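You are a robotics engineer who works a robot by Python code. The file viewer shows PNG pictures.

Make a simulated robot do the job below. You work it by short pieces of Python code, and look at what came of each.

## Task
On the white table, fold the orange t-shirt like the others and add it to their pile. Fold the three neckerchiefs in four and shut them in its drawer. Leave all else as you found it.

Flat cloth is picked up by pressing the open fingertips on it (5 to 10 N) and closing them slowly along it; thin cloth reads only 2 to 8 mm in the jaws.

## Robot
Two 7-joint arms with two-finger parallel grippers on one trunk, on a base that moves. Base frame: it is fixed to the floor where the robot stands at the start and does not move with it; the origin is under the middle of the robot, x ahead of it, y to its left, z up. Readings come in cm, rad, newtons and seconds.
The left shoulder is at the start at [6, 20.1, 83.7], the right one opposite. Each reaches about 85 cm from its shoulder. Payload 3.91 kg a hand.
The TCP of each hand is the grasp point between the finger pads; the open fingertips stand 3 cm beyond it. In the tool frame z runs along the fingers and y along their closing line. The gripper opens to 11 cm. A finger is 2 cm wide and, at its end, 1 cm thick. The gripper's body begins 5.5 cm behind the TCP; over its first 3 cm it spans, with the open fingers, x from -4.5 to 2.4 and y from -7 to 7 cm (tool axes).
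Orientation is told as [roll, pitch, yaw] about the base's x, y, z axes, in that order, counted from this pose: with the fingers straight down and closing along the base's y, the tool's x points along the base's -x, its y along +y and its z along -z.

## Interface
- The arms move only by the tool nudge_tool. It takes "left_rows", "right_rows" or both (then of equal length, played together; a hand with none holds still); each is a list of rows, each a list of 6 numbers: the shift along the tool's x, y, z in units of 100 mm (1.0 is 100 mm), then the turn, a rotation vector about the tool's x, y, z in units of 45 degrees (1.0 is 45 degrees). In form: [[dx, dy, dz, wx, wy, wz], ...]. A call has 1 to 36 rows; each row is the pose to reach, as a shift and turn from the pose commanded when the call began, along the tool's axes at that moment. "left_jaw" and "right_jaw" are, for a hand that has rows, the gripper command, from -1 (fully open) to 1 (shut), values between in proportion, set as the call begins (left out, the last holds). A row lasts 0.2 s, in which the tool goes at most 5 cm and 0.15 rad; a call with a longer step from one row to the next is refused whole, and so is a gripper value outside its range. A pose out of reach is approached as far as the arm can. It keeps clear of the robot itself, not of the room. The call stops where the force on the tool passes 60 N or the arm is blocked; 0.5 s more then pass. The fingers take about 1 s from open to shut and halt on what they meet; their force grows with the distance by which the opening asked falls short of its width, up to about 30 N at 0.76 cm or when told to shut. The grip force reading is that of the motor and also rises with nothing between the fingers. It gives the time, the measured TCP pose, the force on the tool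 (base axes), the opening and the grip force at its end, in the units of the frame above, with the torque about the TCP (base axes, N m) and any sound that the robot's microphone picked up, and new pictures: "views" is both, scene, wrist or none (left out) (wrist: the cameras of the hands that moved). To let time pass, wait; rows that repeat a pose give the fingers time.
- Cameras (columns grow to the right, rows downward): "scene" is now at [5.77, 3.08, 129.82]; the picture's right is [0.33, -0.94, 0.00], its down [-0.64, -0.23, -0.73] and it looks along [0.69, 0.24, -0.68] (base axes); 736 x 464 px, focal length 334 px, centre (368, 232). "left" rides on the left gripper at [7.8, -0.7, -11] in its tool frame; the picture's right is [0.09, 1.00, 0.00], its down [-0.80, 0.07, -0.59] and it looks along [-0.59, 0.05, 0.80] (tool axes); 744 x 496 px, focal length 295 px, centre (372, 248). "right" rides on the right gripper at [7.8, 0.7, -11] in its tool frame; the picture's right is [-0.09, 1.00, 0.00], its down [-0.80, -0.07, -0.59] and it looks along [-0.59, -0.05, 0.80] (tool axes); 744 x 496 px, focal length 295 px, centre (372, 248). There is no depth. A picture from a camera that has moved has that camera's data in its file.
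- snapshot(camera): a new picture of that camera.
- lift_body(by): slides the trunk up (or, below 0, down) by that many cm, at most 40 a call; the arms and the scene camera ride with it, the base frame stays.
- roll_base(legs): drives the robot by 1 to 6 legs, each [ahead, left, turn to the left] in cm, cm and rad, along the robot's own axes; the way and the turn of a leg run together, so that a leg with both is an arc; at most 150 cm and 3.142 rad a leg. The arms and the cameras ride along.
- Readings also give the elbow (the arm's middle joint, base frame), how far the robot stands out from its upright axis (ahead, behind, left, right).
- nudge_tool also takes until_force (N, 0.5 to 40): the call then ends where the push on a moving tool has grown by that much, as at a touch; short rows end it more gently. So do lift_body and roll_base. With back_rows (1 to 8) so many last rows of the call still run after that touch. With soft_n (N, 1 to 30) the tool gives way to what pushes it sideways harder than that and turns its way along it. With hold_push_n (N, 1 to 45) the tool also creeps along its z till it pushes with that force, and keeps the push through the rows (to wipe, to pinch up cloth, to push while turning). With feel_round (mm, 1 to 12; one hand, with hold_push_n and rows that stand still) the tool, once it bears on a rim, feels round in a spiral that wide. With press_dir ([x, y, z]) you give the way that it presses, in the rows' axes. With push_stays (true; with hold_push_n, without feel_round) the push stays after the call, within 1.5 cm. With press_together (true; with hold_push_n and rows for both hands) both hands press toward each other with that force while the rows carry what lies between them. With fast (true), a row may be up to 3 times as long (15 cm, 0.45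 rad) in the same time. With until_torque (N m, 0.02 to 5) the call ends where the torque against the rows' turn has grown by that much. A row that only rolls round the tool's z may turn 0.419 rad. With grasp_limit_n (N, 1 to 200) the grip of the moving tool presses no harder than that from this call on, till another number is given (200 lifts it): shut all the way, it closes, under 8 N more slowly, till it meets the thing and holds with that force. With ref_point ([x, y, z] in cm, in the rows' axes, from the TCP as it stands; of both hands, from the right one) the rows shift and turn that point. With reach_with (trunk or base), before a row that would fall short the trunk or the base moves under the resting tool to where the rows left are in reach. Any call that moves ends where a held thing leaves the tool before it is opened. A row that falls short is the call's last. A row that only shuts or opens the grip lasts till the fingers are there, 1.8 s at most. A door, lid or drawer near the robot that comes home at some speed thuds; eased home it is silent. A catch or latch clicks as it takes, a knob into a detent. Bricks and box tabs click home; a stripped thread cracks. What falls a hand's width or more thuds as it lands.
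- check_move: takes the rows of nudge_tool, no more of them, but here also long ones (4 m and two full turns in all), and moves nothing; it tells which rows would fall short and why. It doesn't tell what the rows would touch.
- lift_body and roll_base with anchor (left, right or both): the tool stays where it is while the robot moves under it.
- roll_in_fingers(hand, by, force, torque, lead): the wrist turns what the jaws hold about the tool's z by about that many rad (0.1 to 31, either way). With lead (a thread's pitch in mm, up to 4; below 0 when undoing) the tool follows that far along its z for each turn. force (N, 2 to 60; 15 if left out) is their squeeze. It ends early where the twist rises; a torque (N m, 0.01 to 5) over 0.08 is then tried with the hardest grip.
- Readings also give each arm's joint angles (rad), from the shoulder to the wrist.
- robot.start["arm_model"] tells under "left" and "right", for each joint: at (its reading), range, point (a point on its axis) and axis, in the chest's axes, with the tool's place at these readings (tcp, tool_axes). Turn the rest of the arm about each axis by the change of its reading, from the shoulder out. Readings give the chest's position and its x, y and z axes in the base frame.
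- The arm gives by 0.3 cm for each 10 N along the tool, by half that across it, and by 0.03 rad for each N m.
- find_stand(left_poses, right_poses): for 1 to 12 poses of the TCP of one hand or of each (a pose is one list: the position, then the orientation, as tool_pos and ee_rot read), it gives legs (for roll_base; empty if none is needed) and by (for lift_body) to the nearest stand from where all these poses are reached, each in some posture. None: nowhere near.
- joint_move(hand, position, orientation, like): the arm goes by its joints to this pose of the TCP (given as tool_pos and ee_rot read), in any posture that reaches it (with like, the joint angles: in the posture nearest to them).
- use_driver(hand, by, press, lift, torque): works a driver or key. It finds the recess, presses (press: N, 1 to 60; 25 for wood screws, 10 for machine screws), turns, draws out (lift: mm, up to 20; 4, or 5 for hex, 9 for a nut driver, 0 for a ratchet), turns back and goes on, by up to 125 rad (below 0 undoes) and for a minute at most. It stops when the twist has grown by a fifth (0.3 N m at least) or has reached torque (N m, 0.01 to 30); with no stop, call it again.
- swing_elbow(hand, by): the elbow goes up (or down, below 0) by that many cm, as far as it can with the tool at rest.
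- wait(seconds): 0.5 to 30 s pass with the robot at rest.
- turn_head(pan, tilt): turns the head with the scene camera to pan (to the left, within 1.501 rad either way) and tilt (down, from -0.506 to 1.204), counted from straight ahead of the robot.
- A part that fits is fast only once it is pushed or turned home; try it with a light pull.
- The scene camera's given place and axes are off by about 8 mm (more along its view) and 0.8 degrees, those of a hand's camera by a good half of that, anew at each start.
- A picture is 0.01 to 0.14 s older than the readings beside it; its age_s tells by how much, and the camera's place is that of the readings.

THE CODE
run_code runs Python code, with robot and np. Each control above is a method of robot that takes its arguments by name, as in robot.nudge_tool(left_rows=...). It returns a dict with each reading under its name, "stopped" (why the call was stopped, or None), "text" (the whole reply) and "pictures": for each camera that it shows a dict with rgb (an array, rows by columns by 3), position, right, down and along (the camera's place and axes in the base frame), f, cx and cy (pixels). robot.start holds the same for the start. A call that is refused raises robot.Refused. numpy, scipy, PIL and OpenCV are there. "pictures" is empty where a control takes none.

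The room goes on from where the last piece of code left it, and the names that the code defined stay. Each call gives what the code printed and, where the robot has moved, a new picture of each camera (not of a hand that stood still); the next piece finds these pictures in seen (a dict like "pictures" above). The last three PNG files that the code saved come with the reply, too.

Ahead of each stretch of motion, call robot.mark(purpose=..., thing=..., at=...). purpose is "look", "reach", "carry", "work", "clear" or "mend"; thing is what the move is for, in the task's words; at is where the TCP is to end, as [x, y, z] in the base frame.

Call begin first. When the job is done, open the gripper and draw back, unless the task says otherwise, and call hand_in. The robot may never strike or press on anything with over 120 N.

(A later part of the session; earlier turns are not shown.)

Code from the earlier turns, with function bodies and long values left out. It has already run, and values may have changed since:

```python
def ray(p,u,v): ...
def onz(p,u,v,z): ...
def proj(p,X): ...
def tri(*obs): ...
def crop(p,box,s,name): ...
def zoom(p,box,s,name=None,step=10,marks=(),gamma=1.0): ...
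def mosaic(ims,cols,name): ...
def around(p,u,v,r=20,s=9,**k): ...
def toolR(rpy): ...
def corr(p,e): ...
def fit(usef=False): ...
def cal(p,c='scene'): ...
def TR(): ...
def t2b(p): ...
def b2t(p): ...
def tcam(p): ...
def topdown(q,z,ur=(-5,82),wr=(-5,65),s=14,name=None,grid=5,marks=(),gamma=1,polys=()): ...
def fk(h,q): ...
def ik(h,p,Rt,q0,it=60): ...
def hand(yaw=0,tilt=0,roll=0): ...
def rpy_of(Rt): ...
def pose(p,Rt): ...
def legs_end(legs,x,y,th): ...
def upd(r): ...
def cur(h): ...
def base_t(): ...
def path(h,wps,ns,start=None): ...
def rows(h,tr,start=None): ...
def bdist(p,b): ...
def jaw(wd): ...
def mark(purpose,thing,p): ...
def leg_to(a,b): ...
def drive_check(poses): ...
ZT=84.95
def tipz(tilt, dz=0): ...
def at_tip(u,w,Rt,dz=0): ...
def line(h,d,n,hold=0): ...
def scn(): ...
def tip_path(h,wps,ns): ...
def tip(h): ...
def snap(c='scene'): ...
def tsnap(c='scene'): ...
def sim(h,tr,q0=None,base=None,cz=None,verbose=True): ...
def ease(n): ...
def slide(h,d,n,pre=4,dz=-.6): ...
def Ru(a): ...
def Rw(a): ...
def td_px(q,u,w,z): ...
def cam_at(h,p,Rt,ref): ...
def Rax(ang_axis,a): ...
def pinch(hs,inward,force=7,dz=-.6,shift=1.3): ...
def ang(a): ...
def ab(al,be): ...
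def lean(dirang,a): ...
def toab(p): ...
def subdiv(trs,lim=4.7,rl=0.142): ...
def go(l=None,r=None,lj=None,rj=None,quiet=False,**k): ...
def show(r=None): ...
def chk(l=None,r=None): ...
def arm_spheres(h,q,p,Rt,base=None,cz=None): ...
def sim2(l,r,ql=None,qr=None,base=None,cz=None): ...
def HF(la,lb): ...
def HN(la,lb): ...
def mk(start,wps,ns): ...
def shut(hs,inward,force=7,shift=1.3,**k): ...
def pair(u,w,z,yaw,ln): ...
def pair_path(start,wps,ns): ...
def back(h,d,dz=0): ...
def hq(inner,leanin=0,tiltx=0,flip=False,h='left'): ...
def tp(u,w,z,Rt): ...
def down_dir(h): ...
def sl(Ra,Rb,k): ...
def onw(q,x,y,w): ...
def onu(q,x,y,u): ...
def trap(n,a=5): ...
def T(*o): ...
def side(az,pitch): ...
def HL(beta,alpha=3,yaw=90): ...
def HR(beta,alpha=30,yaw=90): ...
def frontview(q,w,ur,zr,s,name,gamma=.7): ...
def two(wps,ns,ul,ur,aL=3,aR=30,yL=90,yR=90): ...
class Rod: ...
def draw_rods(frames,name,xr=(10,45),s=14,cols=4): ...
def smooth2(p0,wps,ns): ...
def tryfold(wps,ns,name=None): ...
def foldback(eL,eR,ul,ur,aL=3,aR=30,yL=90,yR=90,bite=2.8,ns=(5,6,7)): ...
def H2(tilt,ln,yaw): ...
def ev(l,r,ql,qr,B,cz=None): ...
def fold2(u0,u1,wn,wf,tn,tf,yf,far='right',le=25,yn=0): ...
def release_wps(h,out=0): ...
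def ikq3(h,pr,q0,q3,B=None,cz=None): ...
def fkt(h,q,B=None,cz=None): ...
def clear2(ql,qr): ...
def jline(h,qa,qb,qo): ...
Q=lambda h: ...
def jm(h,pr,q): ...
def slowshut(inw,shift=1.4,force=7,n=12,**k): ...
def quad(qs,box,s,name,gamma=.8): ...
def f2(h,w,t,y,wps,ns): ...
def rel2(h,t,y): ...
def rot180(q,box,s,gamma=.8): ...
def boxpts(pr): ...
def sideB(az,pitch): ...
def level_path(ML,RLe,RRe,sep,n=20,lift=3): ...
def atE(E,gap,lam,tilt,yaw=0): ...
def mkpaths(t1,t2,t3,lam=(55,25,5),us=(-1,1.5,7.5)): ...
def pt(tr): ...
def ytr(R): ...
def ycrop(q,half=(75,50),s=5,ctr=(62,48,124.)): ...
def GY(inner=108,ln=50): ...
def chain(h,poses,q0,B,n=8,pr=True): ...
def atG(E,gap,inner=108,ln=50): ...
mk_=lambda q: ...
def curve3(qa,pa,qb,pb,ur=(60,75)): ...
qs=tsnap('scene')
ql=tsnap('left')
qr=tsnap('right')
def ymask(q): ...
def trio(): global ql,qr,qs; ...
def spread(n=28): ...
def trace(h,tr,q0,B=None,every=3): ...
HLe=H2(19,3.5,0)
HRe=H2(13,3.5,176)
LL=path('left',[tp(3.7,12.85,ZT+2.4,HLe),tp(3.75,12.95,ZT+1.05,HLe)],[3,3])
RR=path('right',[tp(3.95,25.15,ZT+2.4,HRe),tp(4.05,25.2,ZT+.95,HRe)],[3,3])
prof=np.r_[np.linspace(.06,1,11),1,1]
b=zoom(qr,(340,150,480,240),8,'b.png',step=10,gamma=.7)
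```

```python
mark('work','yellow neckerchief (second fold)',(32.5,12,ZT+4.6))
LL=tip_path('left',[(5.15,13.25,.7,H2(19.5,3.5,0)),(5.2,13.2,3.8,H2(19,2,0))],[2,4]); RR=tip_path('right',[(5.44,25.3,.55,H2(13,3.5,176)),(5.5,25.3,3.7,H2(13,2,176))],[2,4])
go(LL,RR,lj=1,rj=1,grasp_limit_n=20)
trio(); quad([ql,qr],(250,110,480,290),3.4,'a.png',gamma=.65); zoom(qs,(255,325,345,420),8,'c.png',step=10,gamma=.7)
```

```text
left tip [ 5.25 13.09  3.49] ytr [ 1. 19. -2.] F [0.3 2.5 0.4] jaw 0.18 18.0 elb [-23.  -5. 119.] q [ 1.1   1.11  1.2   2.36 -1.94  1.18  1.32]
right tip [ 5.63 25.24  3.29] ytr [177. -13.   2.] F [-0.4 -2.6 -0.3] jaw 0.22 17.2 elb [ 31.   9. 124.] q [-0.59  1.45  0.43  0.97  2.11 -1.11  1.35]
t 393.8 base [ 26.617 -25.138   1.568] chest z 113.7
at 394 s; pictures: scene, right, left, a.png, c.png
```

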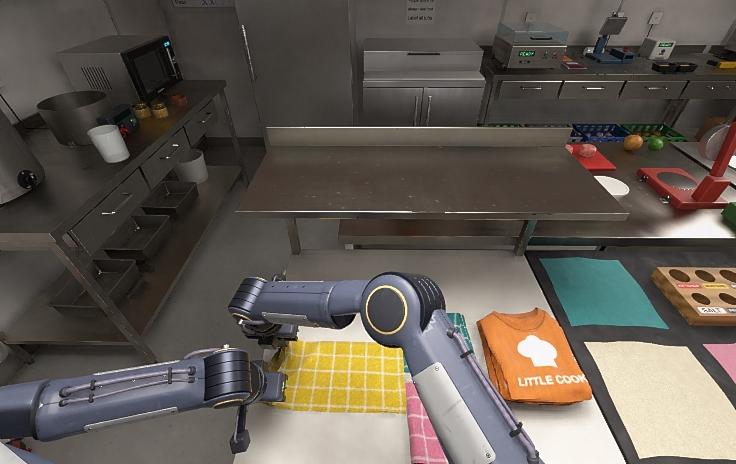

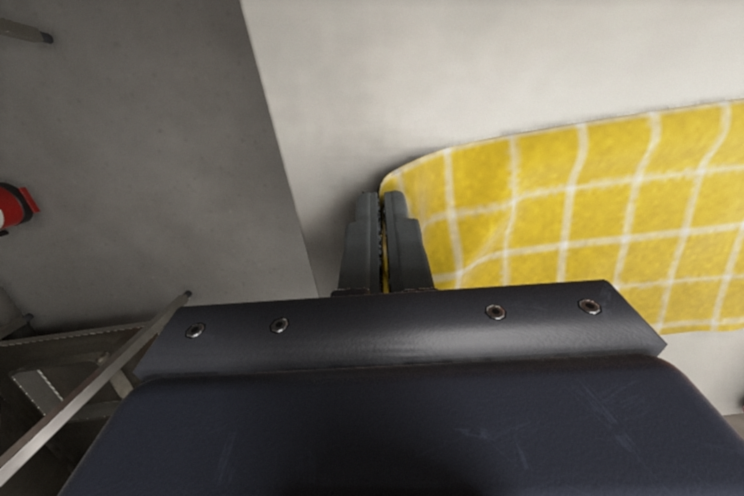

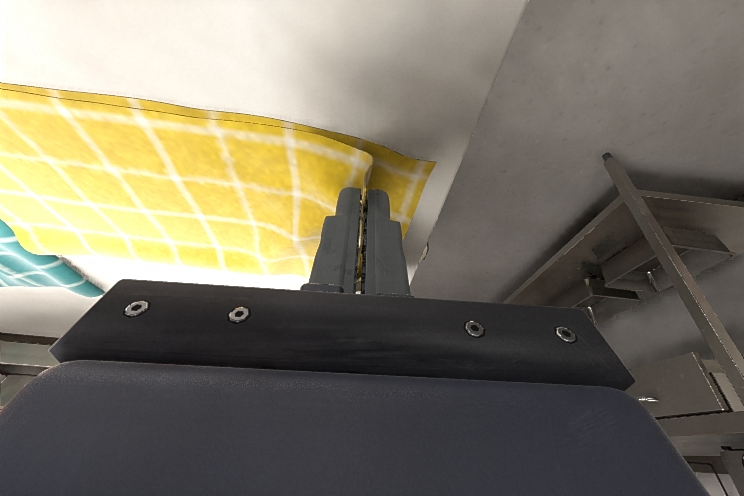

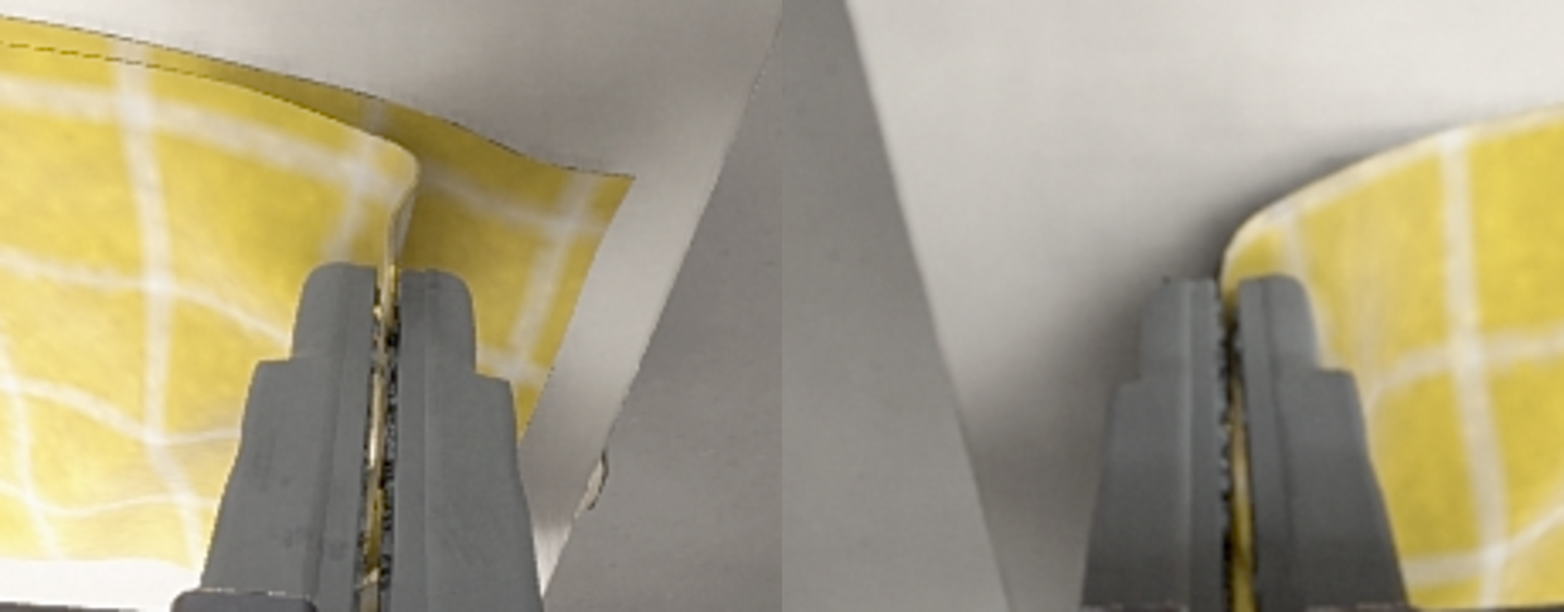

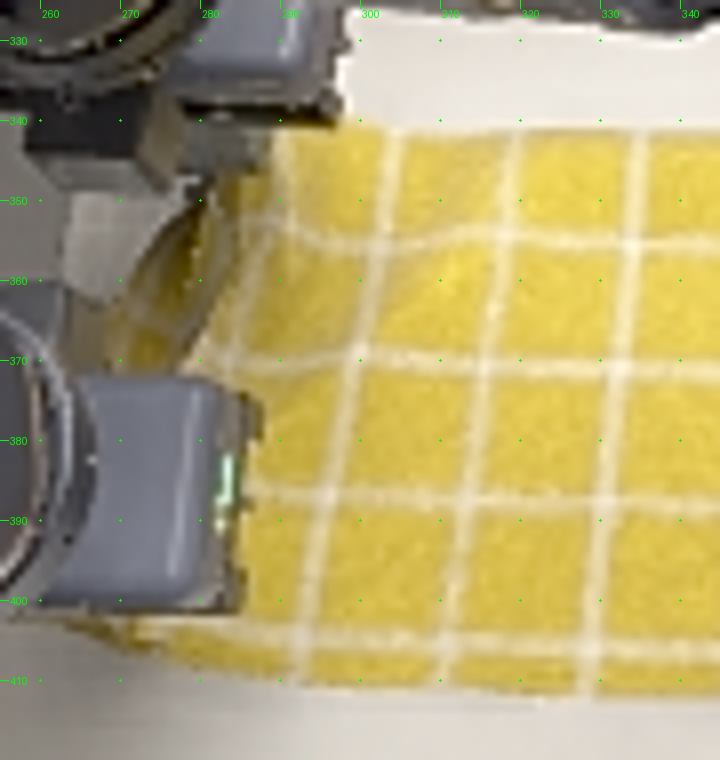

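```python
print('bottom corner',onz(ql,436,162,ZT+.1).round(1))
def HS(ln,t=10): return H2(t,ln,0)
LL=tip_path('left',[(2.3,13.25,3.0,HS(30,15)),(-.95,13.4,1.5,HS(62,10))],[5,5])
RR=tip_path('right',[(3.4,25.1,3.2,H2(14,0,176)),(1.2,25.0,3.0,H2(15,-2,176))],[5,5])
ql_,qr_=sim2(LL,RR); print(len(subdiv({'left':LL,'right':RR})['left']))
L2=mk(LL[-1],[(-4.2,13.2,2.2,HS(68,10)),(-4.2,13.2,.4,HS(70,10)),(-.1,13.2,.6,HS(70,10))],[3,3,3])
q2=sim('left',L2,ql_)
F1=mk(L2[-1],[(2,13.2,6,HS(45,13)),(8,13,11,HS(15,17)),(14,12.7,12.2,H2(19,-10,0)),(23.5,12.3,6,H2(19,-24,0)),(27.6,12.2,1.9,H2(19,-26,0))],[4,5,4,6,5])
F2=mk(RR[-1],[(3,25,6.3,H2(14,-3,176)),(8.4,25,11,H2(13,-8,176)),(14.2,24.8,12.2,H2(12,-14,176)),(23.7,24.5,6,H2(11,-24,176)),(27.8,24.4,1.9,H2(11,-26,176))],[4,5,4,6,5])
print(ev(F1,F2,q2,qr_,base_t()))
print(robot.check_move(left_rows=rows('left',LL+L2),right_rows=rows('right',RR+[RR[-1]]*9))['text'][:300])
```

```text
bottom corner [ 1.6 12.6 85. ]
left ikerr 0.00 reach 26..43 dq 0.18 j6 0.87..1.23 {} q [ 1.64  1.58  1.39  1.69 -0.85  1.23 -0.08]
right ikerr 0.00 reach 58..59 dq 0.01 j6 -1.11..-1.06 {} q [-0.64  1.51  0.45  0.87  2.1  -1.06  1.36]
arms (2.4, 'bo', 'bo', 7) j7 [-0.08  1.34] [1.2  1.36]
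10
left ikerr 0.00 reach 45..48 dq 0.06 j6 1.28..1.39 {} q [ 1.64  1.68  1.38  1.62 -0.78  1.28 -0.15]
({'err': 0.0, 'reach': 59, 'arms': (2.6, 'bo', 'bo', 2), 'j7': array([1.86, 1.37]), 'q2': array([1.6 , 1.49]), 'dq': 0.2}, array([-0.237,  1.379,  0.735,  1.837, -1.598,  1.572,  1.861]), array([ 0.227,  1.032,  0.514,  1.79 ,  2.034, -0.377,  1.133]))
every row is in reach
at 394 s; pictures: scene
```

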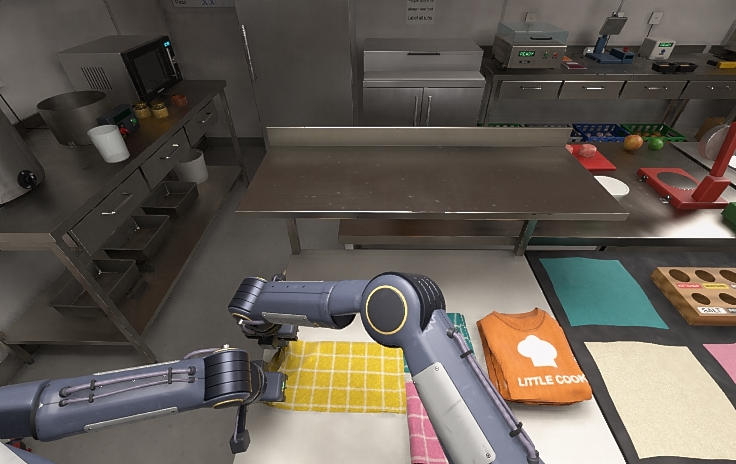

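```python
mark('mend','yellow neckerchief (lower layer missed)',LL[-1][0])
go(LL,RR)
trio(); quad([ql,qr],(250,90,500,290),3.2,'a.png',gamma=.65); zoom(qs,(225,325,345,425),8,'c.png',step=10,gamma=.7)
```

```text
left tip [-0.95 13.42  1.56] ytr [  9.   5. -62.] F [0.3 1.8 0.8] jaw 0.18 18.7 elb [-24. -22. 102.] q [ 1.64  1.59  1.41  1.69 -0.86  1.25 -0.07]
right tip [ 1.19 25.03  3.09] ytr [175. -15.  -3.] F [-0.7 -1.8 -0.4] jaw 0.22 17.0 elb [ 29.   8. 123.] q [-0.64  1.51  0.45  0.88  2.1  -1.06  1.38]
t 396.3 base [ 26.617 -25.138   1.568] chest z 113.69
at 396 s; pictures: scene, right, left, a.png, c.png
```

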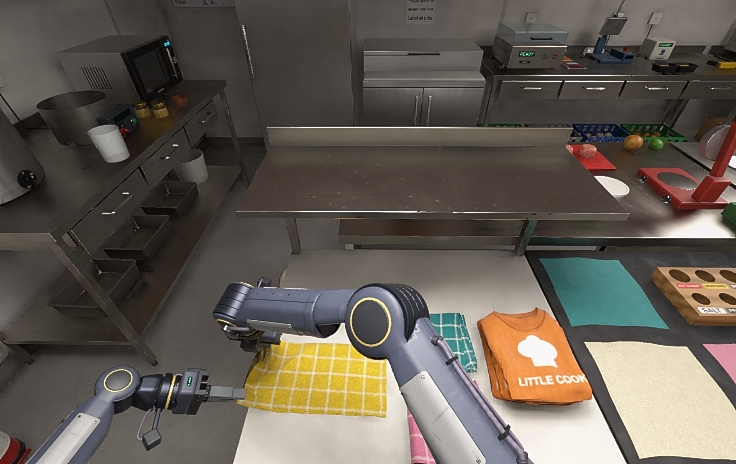

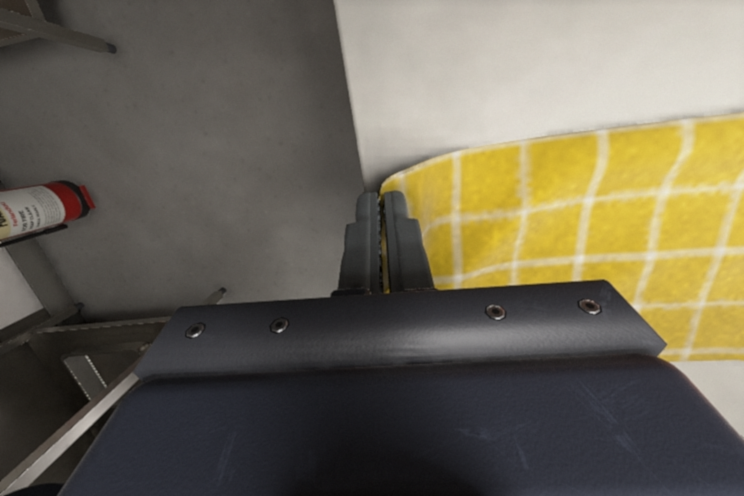

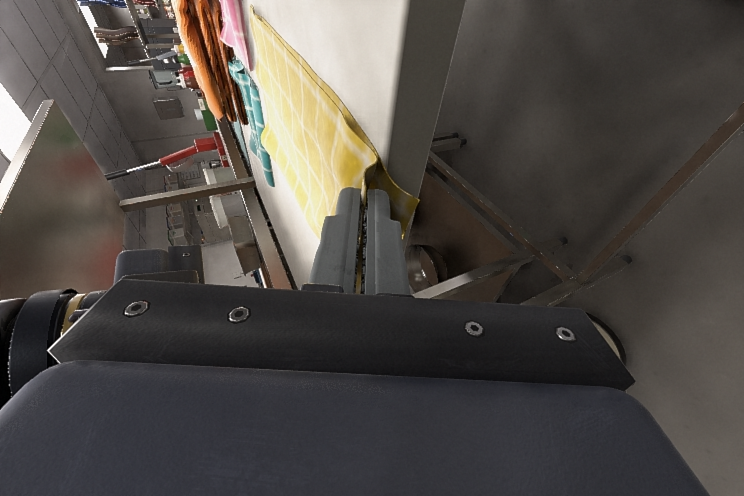

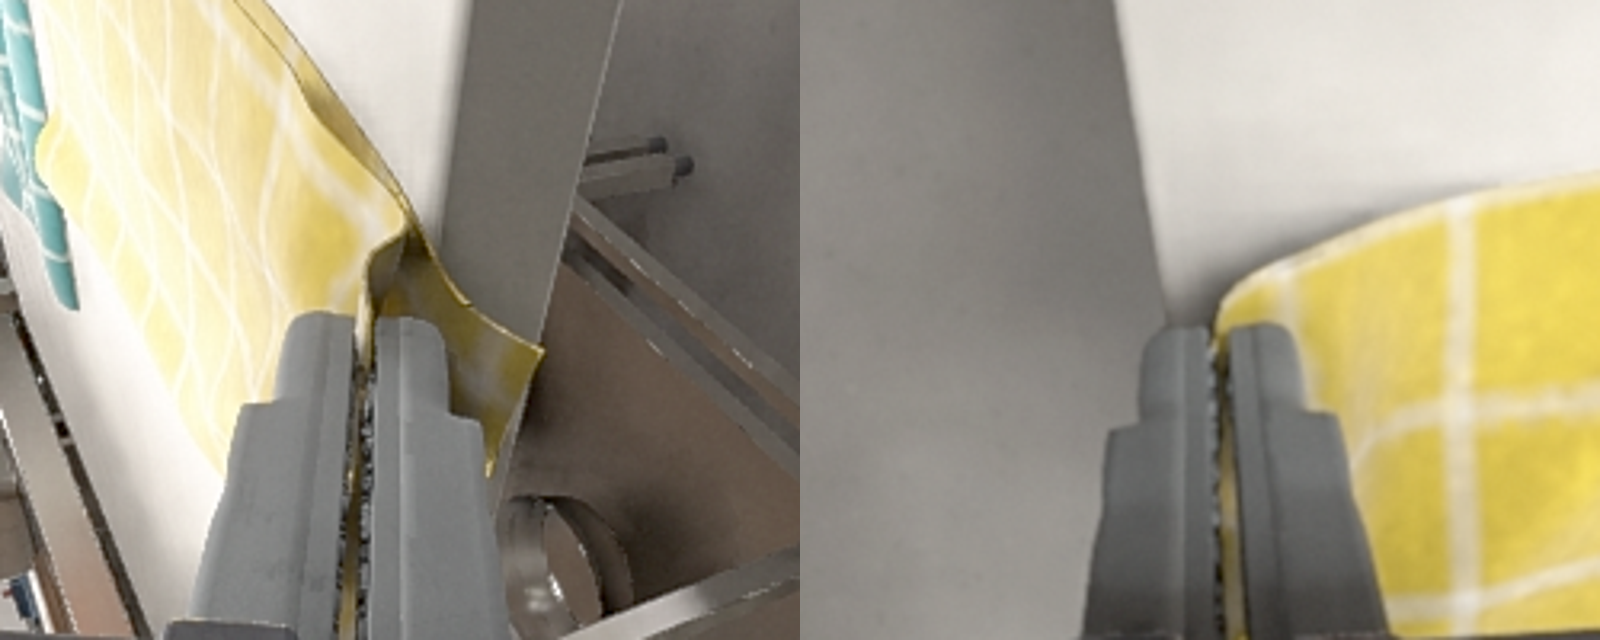

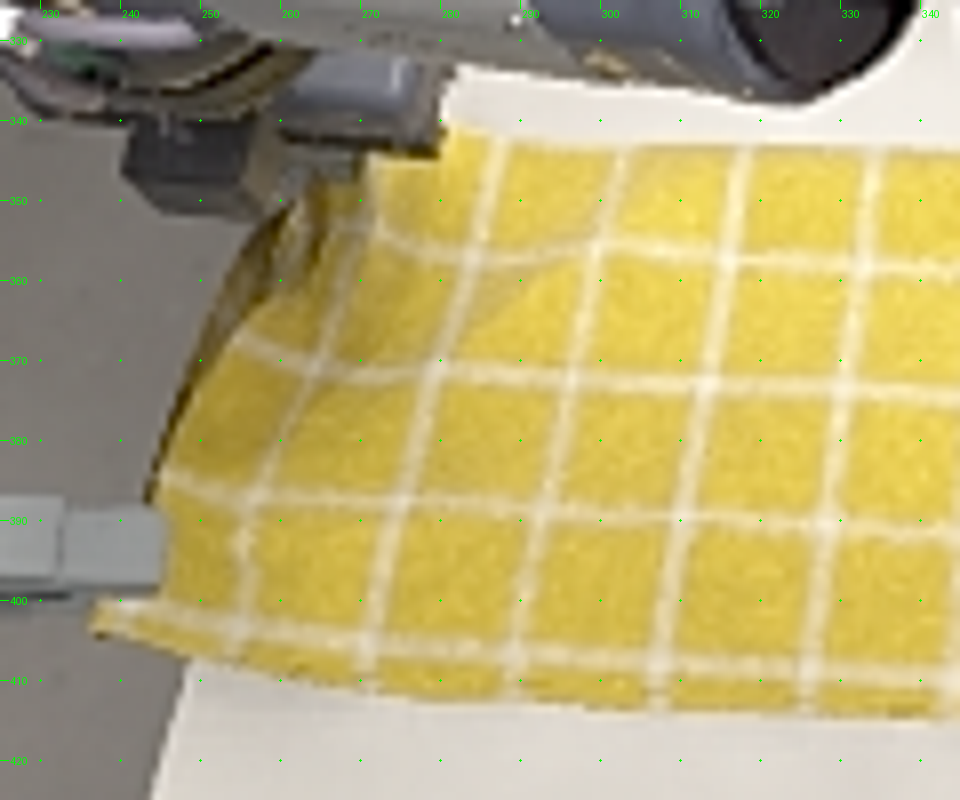

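```python
for w in (11.5,12.3,13): print(w,(onw(ql,420,199,w)-[0,0,ZT]).round(1),np.round(proj(qs,onw(ql,420,199,w)),1), (onw(ql,396,185,w)-[0,0,ZT]).round(1))
for w in (14,15,16,17): print('edge',w,(onw(ql,409,222,w)-[0,0,ZT]).round(1),(onw(ql,403,238,w)-[0,0,ZT]).round(1))
print('table edge',(onz(ql,389,160,ZT)).round(1),(onz(ql,400,70,ZT)).round(1))
print('top corner',(onz(qs,236,404,ZT+2)).round(1))
topdown(qs,ZT,(-6,40),(5,32),22,'a.png')
```

```text
11.5 [-3.4 11.5  0.4] [232.4 406. ] [-2.2 11.5  0.8]
12.3 [-2.6 12.3 -0.4] [238.3 403.7] [-1.2 12.3  0.1]
13 [-1.9 13.  -1. ] [243.3 401.7] [-0.3 13.  -0.5]
edge 14 [-2.3 14.  -0.3] [-3.2 14.   0.6]
edge 15 [-1.4 15.  -1.1] [-2.4 15.  -0.1]
edge 16 [-0.5 16.  -1.9] [-1.6 16.  -0.8]
edge 17 [ 0.4 17.  -2.6] [-0.8 17.  -1.4]
table edge [-0.  11.6 85. ] [ 0.1  7.6 85. ]
top corner [-2.2 11.3 87. ]
at 396 s; pictures: a.png
```

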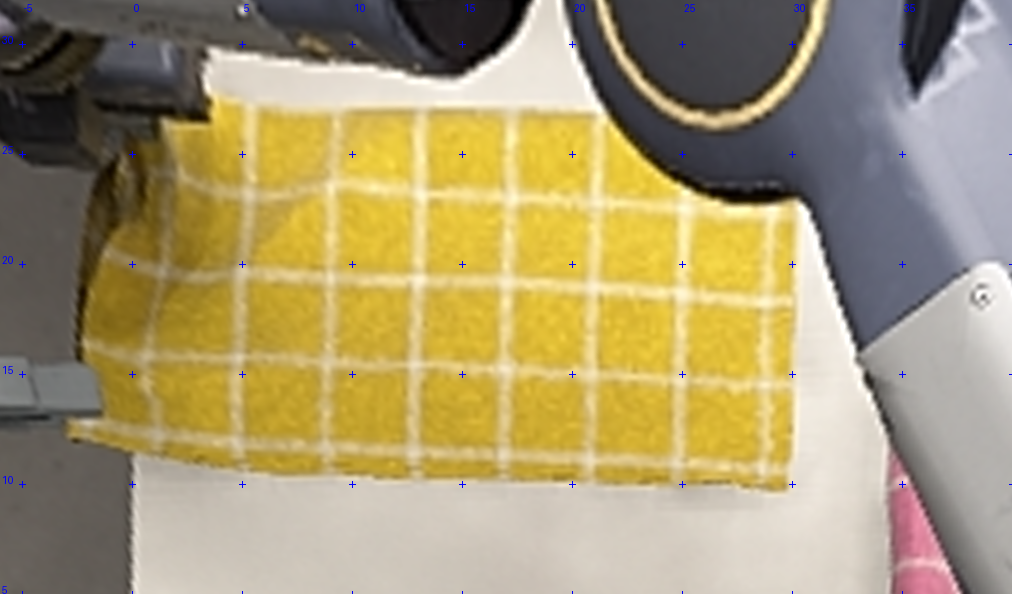

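```python
LL=tip_path('left',[(-1.15,13.4,1.6,HS(63,10)),(-2.6,13.3,1.8,HS(66,9)),(-5.0,13.2,1.7,HS(70,8))],[1,2,3])
go(LL,None,lj=jaw(1.6))
trio(); quad([ql,qr],(250,90,500,290),3.2,'a.png',gamma=.65); zoom(qs,(205,325,325,425),8,'c.png',step=10,gamma=.7)
```

```text
left tip [-4.98 13.17  1.67] ytr [  8.   3. -70.] F [-0.5 -0.3  0.1] jaw 1.59 0.0 elb [-24. -21. 100.] q [ 1.63  1.64  1.45  1.48 -0.74  1.45 -0.19]
right tip [ 1.22 25.11  3.12] ytr [175. -15.  -3.] F [0.1 0.3 0.1] jaw 0.22 17.6 elb [ 29.   8. 123.] q [-0.64  1.5   0.45  0.88  2.1  -1.06  1.38]
t 398.1 base [ 26.617 -25.138   1.568] chest z 113.6
at 398 s; pictures: scene, left, a.png, c.png
```

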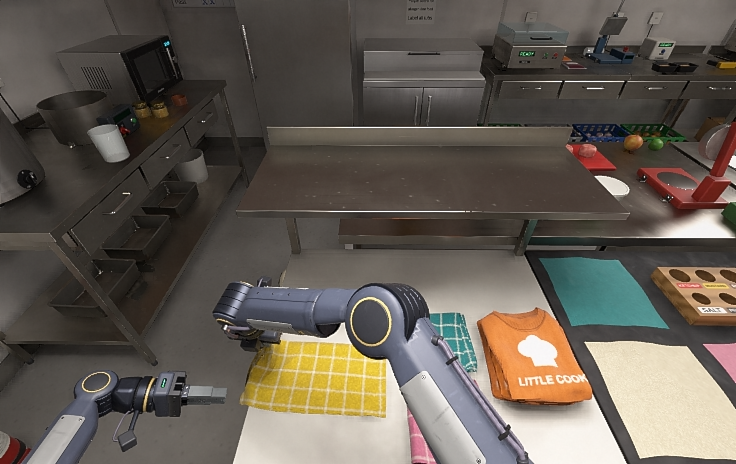

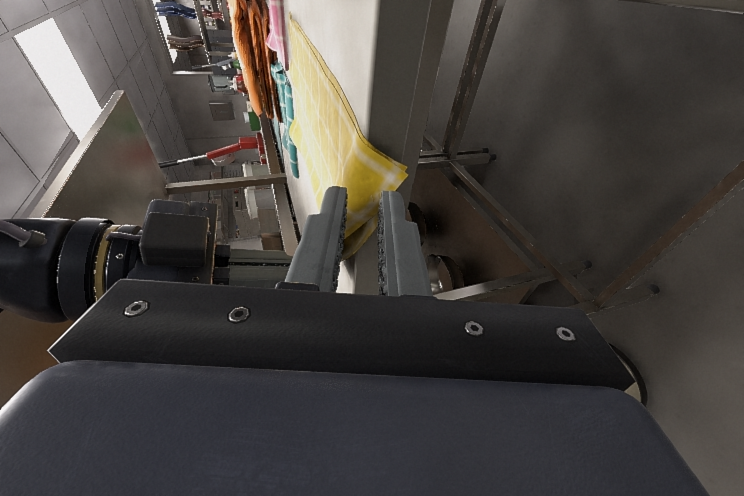

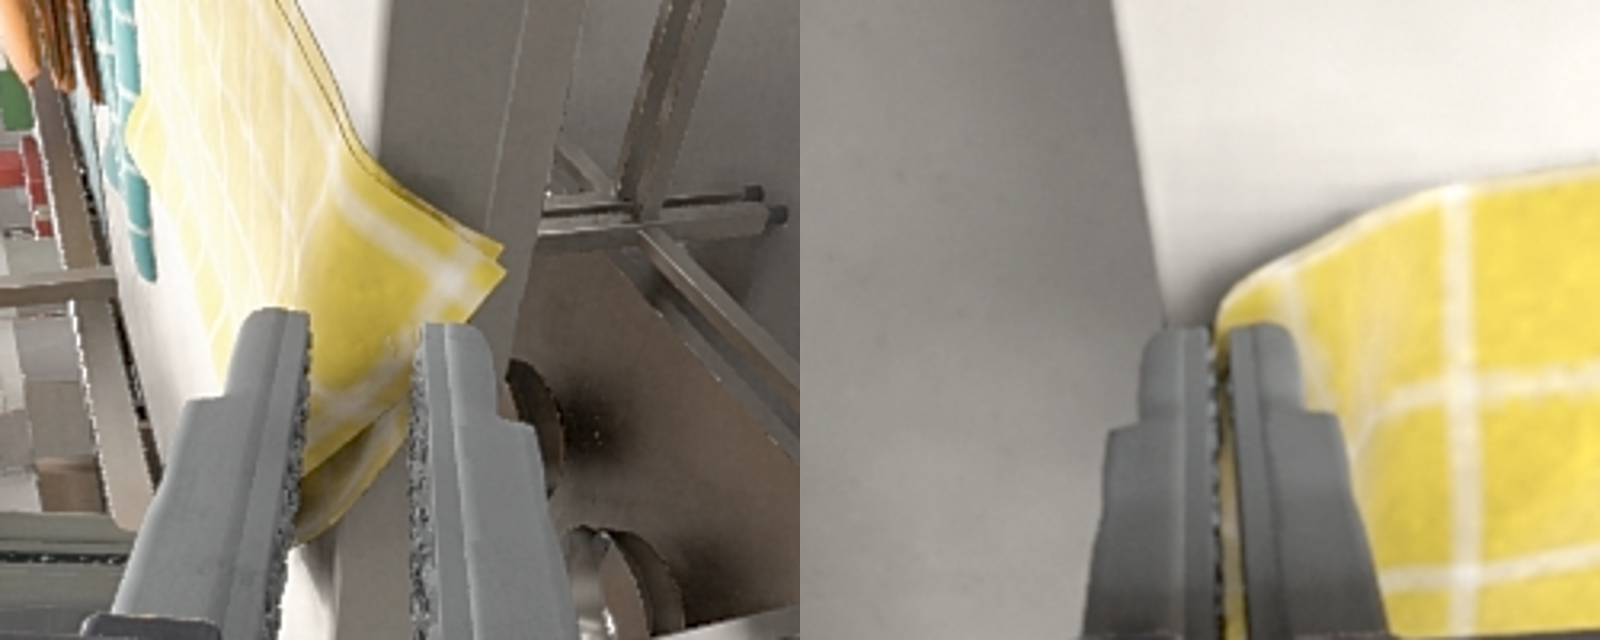

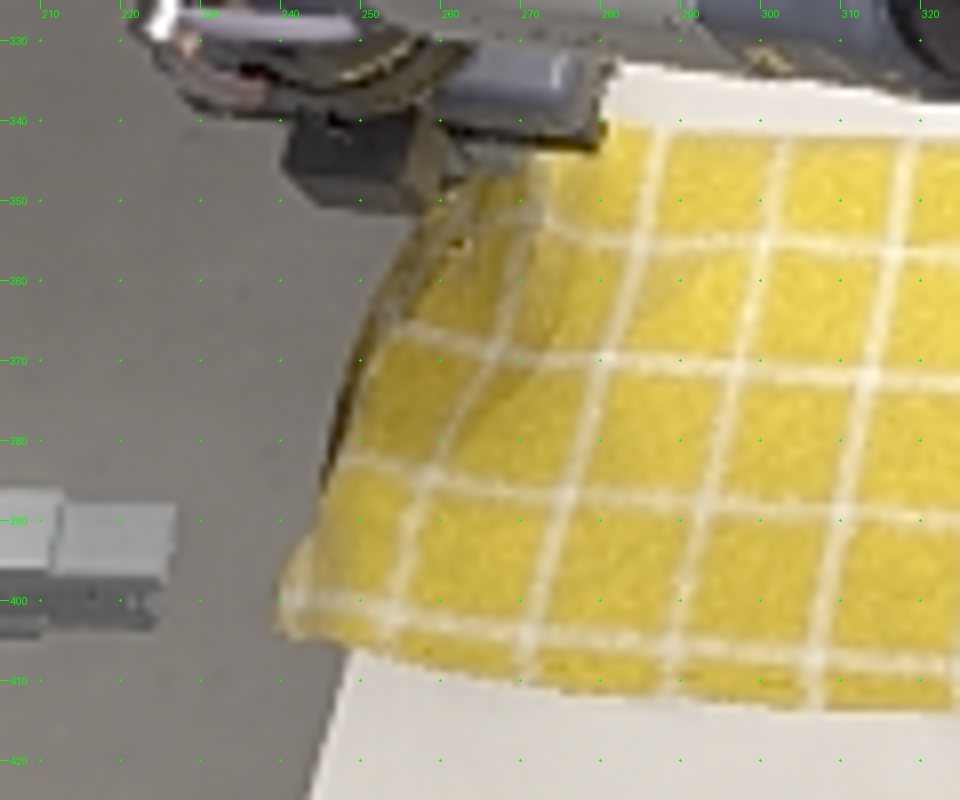

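```python
a=T((ql,408.5,174),(qs,239.5,403))-[0,0,ZT]; b=T((ql,407,167),(qs,242,405))-[0,0,ZT]; print(a.round(2),b.round(2))
a=T((ql,357,218),(qs,248,382))-[0,0,ZT]; print('top stripe',a.round(2))
print([ (onw(ql,376,222,w)-[0,0,ZT]).round(1) for w in (15,16,17)])
```

```text
[-2.84 12.93 83.32] [[0.0, -0.0], [-0.0, -0.0]]
[-2.26 12.69 83.15] [[0.9, -1.8], [-0.1, -0.6]]
[-2.84 12.93 -1.63] [-2.26 12.69 -1.8 ]
[-1.5  16.69 85.77] [[1.0, -2.3], [-0.3, -0.7]]
top stripe [-1.5  16.69  0.82]
[array([-4.3, 15. ,  0.7]), array([-3.2, 16. ,  0.2]), array([-2.1, 17. , -0.3])]
at 398 s; pictures: none, as the robot has not moved
```

```python
LL=tip_path('left',[(-4.8,13.4,.45,HS(83,6)),(-.55,13.7,.3,HS(85,5))],[4,4])
sim2(LL,[cur('right')]*len(LL))
go(LL,None,lj=jaw(6))
trio(); quad([ql,qr],(250,90,500,290),3.2,'a.png',gamma=.65); zoom(qs,(205,325,325,425),8,'c.png',step=10,gamma=.7)
```

```text
left ikerr 0.00 reach 49..52 dq 0.06 j6 1.49..1.62 {} q [ 1.55  1.81  1.41  1.35 -0.64  1.54 -0.25]
right ikerr 0.00 reach 59..59 dq 0.01 j6 -1.06..-1.06 {} q [-0.64  1.51  0.45  0.87  2.1  -1.06  1.37]
arms (6.2, 'bo', 'bo', 7) j7 [-0.28  1.37] [-0.22  1.37]
left tip [-0.55 13.69  0.2 ] ytr [  5.   0. -85.] F [-0.5 -0.6  0.2] jaw 6.03 0.0 elb [-21. -18.  95.] q [ 1.55  1.8   1.4   1.35 -0.64  1.54 -0.25]
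right tip [ 1.21 25.09  3.03] ytr [175. -15.  -3.] F [-0.1  0.2  0. ] jaw 0.22 17.9 elb [ 29.   8. 123.] q [-0.64  1.51  0.45  0.88  2.1  -1.06  1.38]
t 400.1 base [ 26.617 -25.138   1.568] chest z 113.69
at 400 s; pictures: scene, left, a.png, c.png
```

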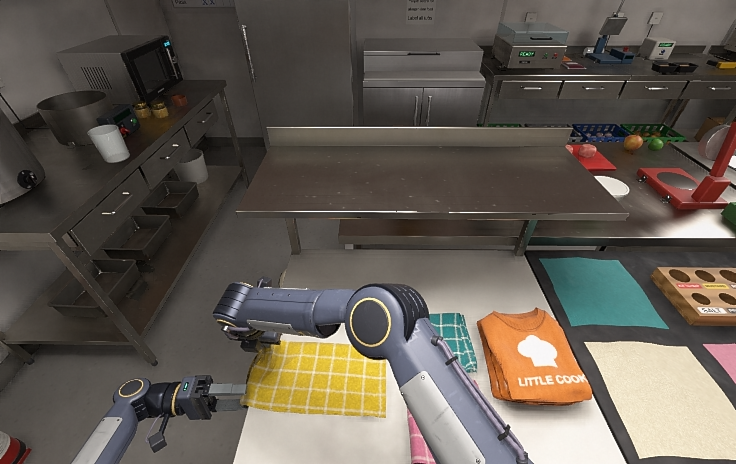

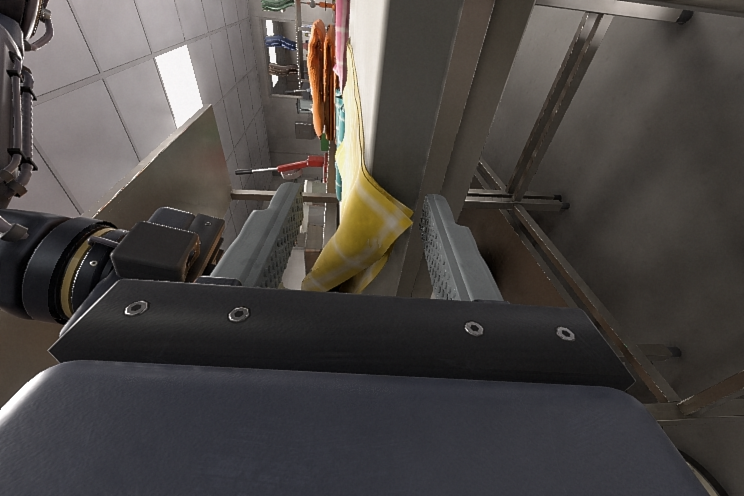

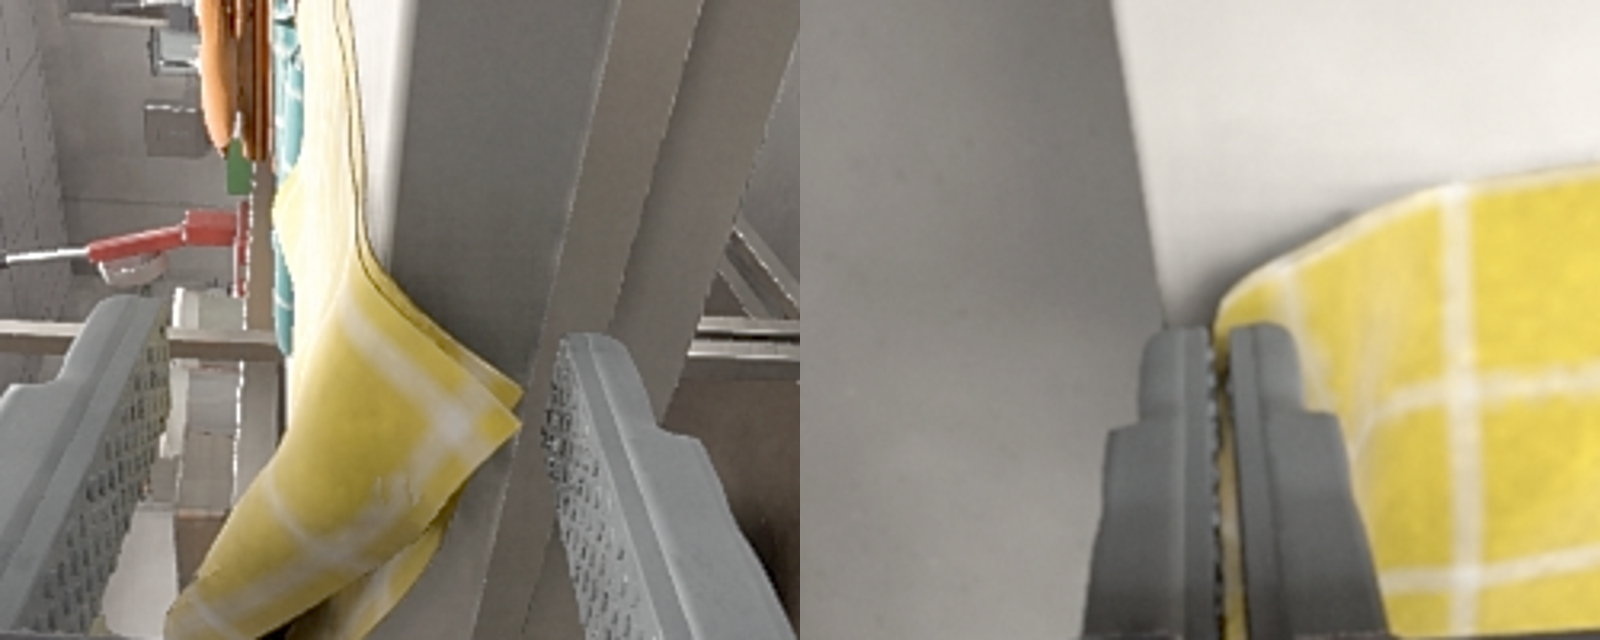

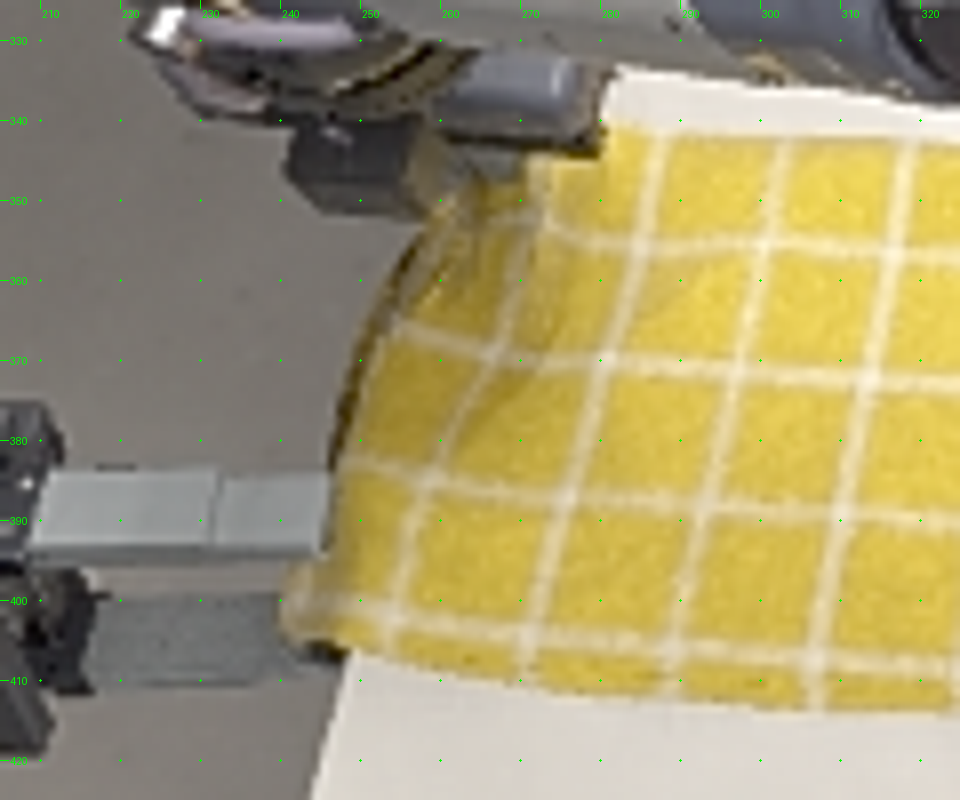

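```python
go([cur('left')],None,lj=1,grasp_limit_n=20)
trio(); zoom(ql,(290,120,440,290),6,'a.png',step=10,gamma=.65); zoom(qs,(205,325,325,425),8,'c.png',step=10,gamma=.7)
```

```text
left tip [-0.53 13.7   0.29] ytr [  5.  -0. -85.] F [-0.2 -0.5  0.4] jaw 0.22 30.2 elb [-21. -19.  95.] q [ 1.55  1.8   1.4   1.36 -0.64  1.54 -0.25]
right tip [ 1.21 25.1   3.03] ytr [175. -15.  -3.] F [-0.3  0.3  0. ] jaw 0.22 17.3 elb [ 29.   8. 123.] q [-0.64  1.51  0.45  0.88  2.1  -1.06  1.38]
t 402.9 base [ 26.617 -25.138   1.568] chest z 113.7
at 403 s; pictures: scene, left, a.png, c.png
```

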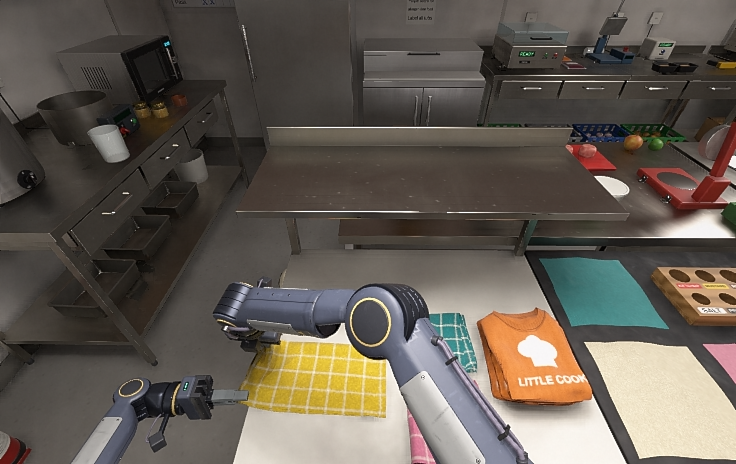

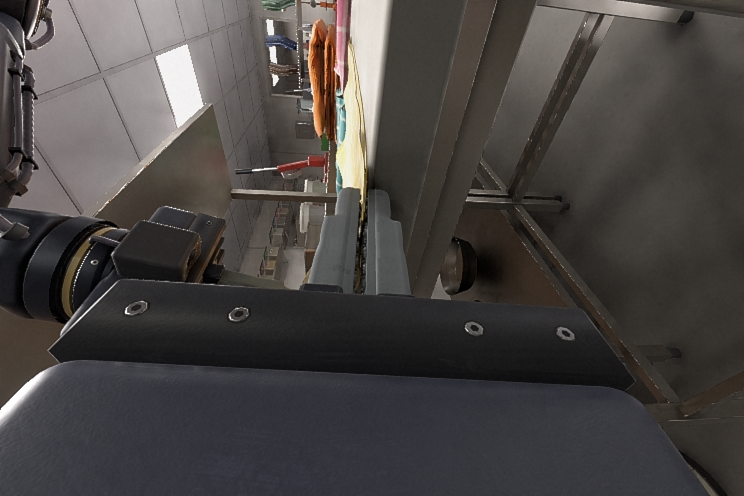

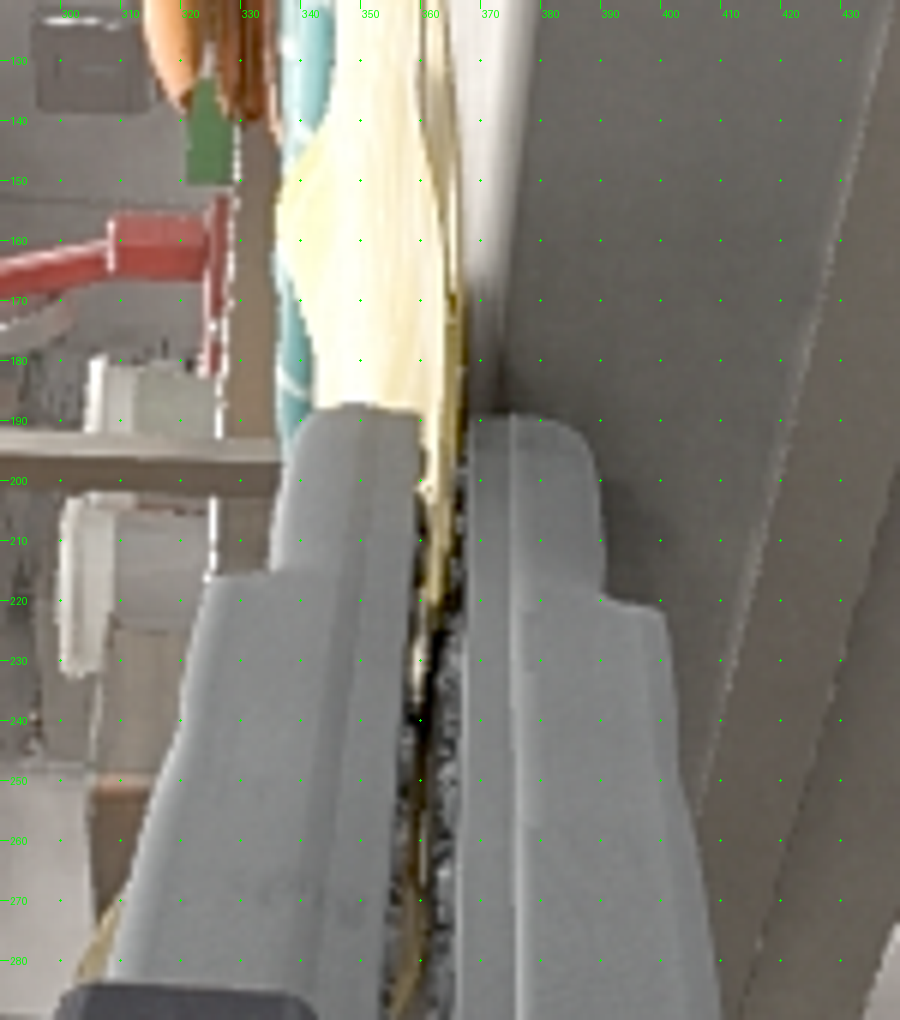

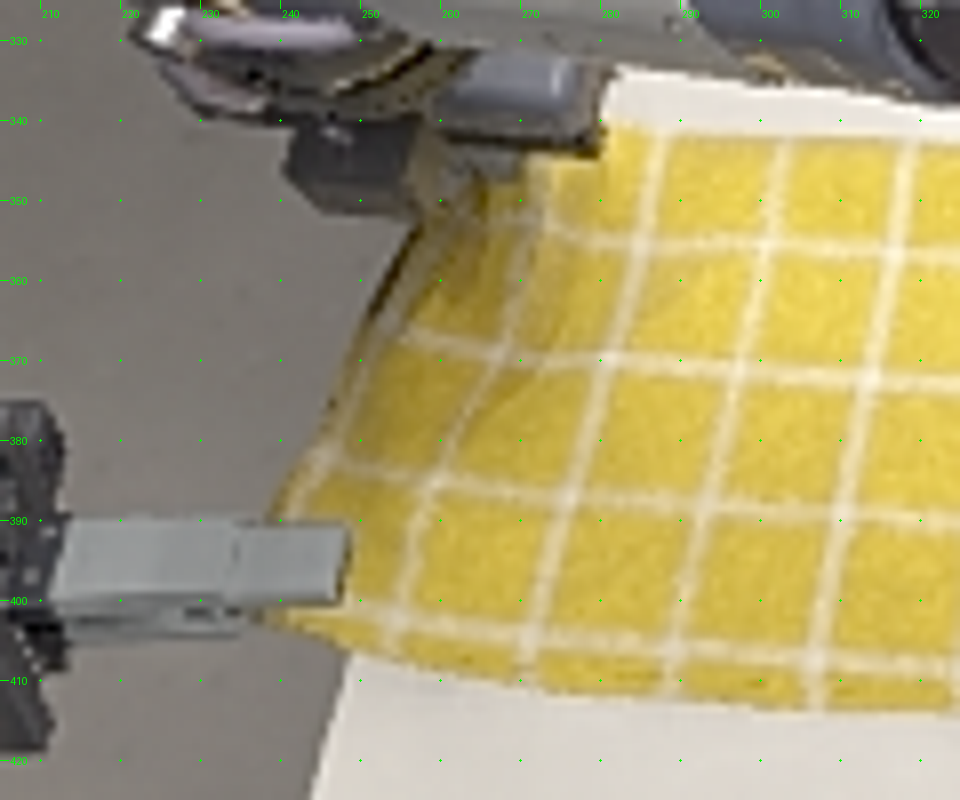

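```python
LL=tip_path('left',[(.9,13.5,3.5,HS(67,9)),(4,13.1,7,HS(46,13)),(8.5,12.6,10.8,HS(22,17)),(13.5,12.2,12.2,HS(1,19)),(18.3,11.9,10.6,HS(-14,19)),(23.2,11.6,6,HS(-24,19))],[4,4,4,4,4,5])
RR=tip_path('right',[(1.8,25.05,3.9,H2(15,-2,176)),(4.3,25,7,H2(14,-3,176)),(8.8,24.8,10.8,H2(13,-7,176)),(13.8,24.5,12.2,H2(12,-12,176)),(18.6,24.2,10.6,H2(11,-19,176)),(23.5,23.9,6,H2(11,-24,176))],[4,4,4,4,4,5])
print(ev(LL,RR,Q('left'),Q('right'),base_t()),len(subdiv({'left':LL,'right':RR})['left'])); sim('left',LL)
c=robot.check_move(left_rows=rows('left',LL),right_rows=rows('right',RR))['text']; print(c[:300])
if 'every row' in c:
    mark('work','yellow neckerchief (second fold)',(28.5,11,ZT+4.6))
    go(LL,RR)
    trio(); topdown(qs,ZT,(0,45),(0,40),20,'a.png')
```

```text
({'err': 0.0, 'reach': 59, 'arms': (2.3, 'bo', 'bo', 5), 'j7': array([1.86, 1.37]), 'q2': array([1.76, 1.51]), 'dq': 0.2}, array([-0.128,  1.205,  0.794,  2.018, -1.555,  1.552,  1.856]), array([ 0.084,  0.982,  0.541,  1.77 ,  2.074, -0.475,  1.239])) 25
left ikerr 0.00 reach 25..49 dq 0.20 j6 0.79..1.55 {} q [-0.13  1.2   0.79  2.02 -1.55  1.55  1.86]
every row is in reach
left tip [23.21 11.57  6.05] ytr [-8. 17. 25.] F [-0.4 -0.1  0. ] jaw 0.22 18.2 elb [  6.  12. 126.] q [-0.11  1.21  0.82  2.04 -1.57  1.57  1.87]
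right tip [23.57 23.96  5.91] ytr [172.  -8. -25.] F [-0.1  0.4  0.6] jaw 0.22 17.3 elb [ 56.   9. 130.] q [ 0.08  0.98  0.55  1.77  2.07 -0.48  1.25]
t 409.0 base [ 26.617 -25.138   1.568] chest z 113.61
at 409 s; pictures: scene, right, left, a.png
```

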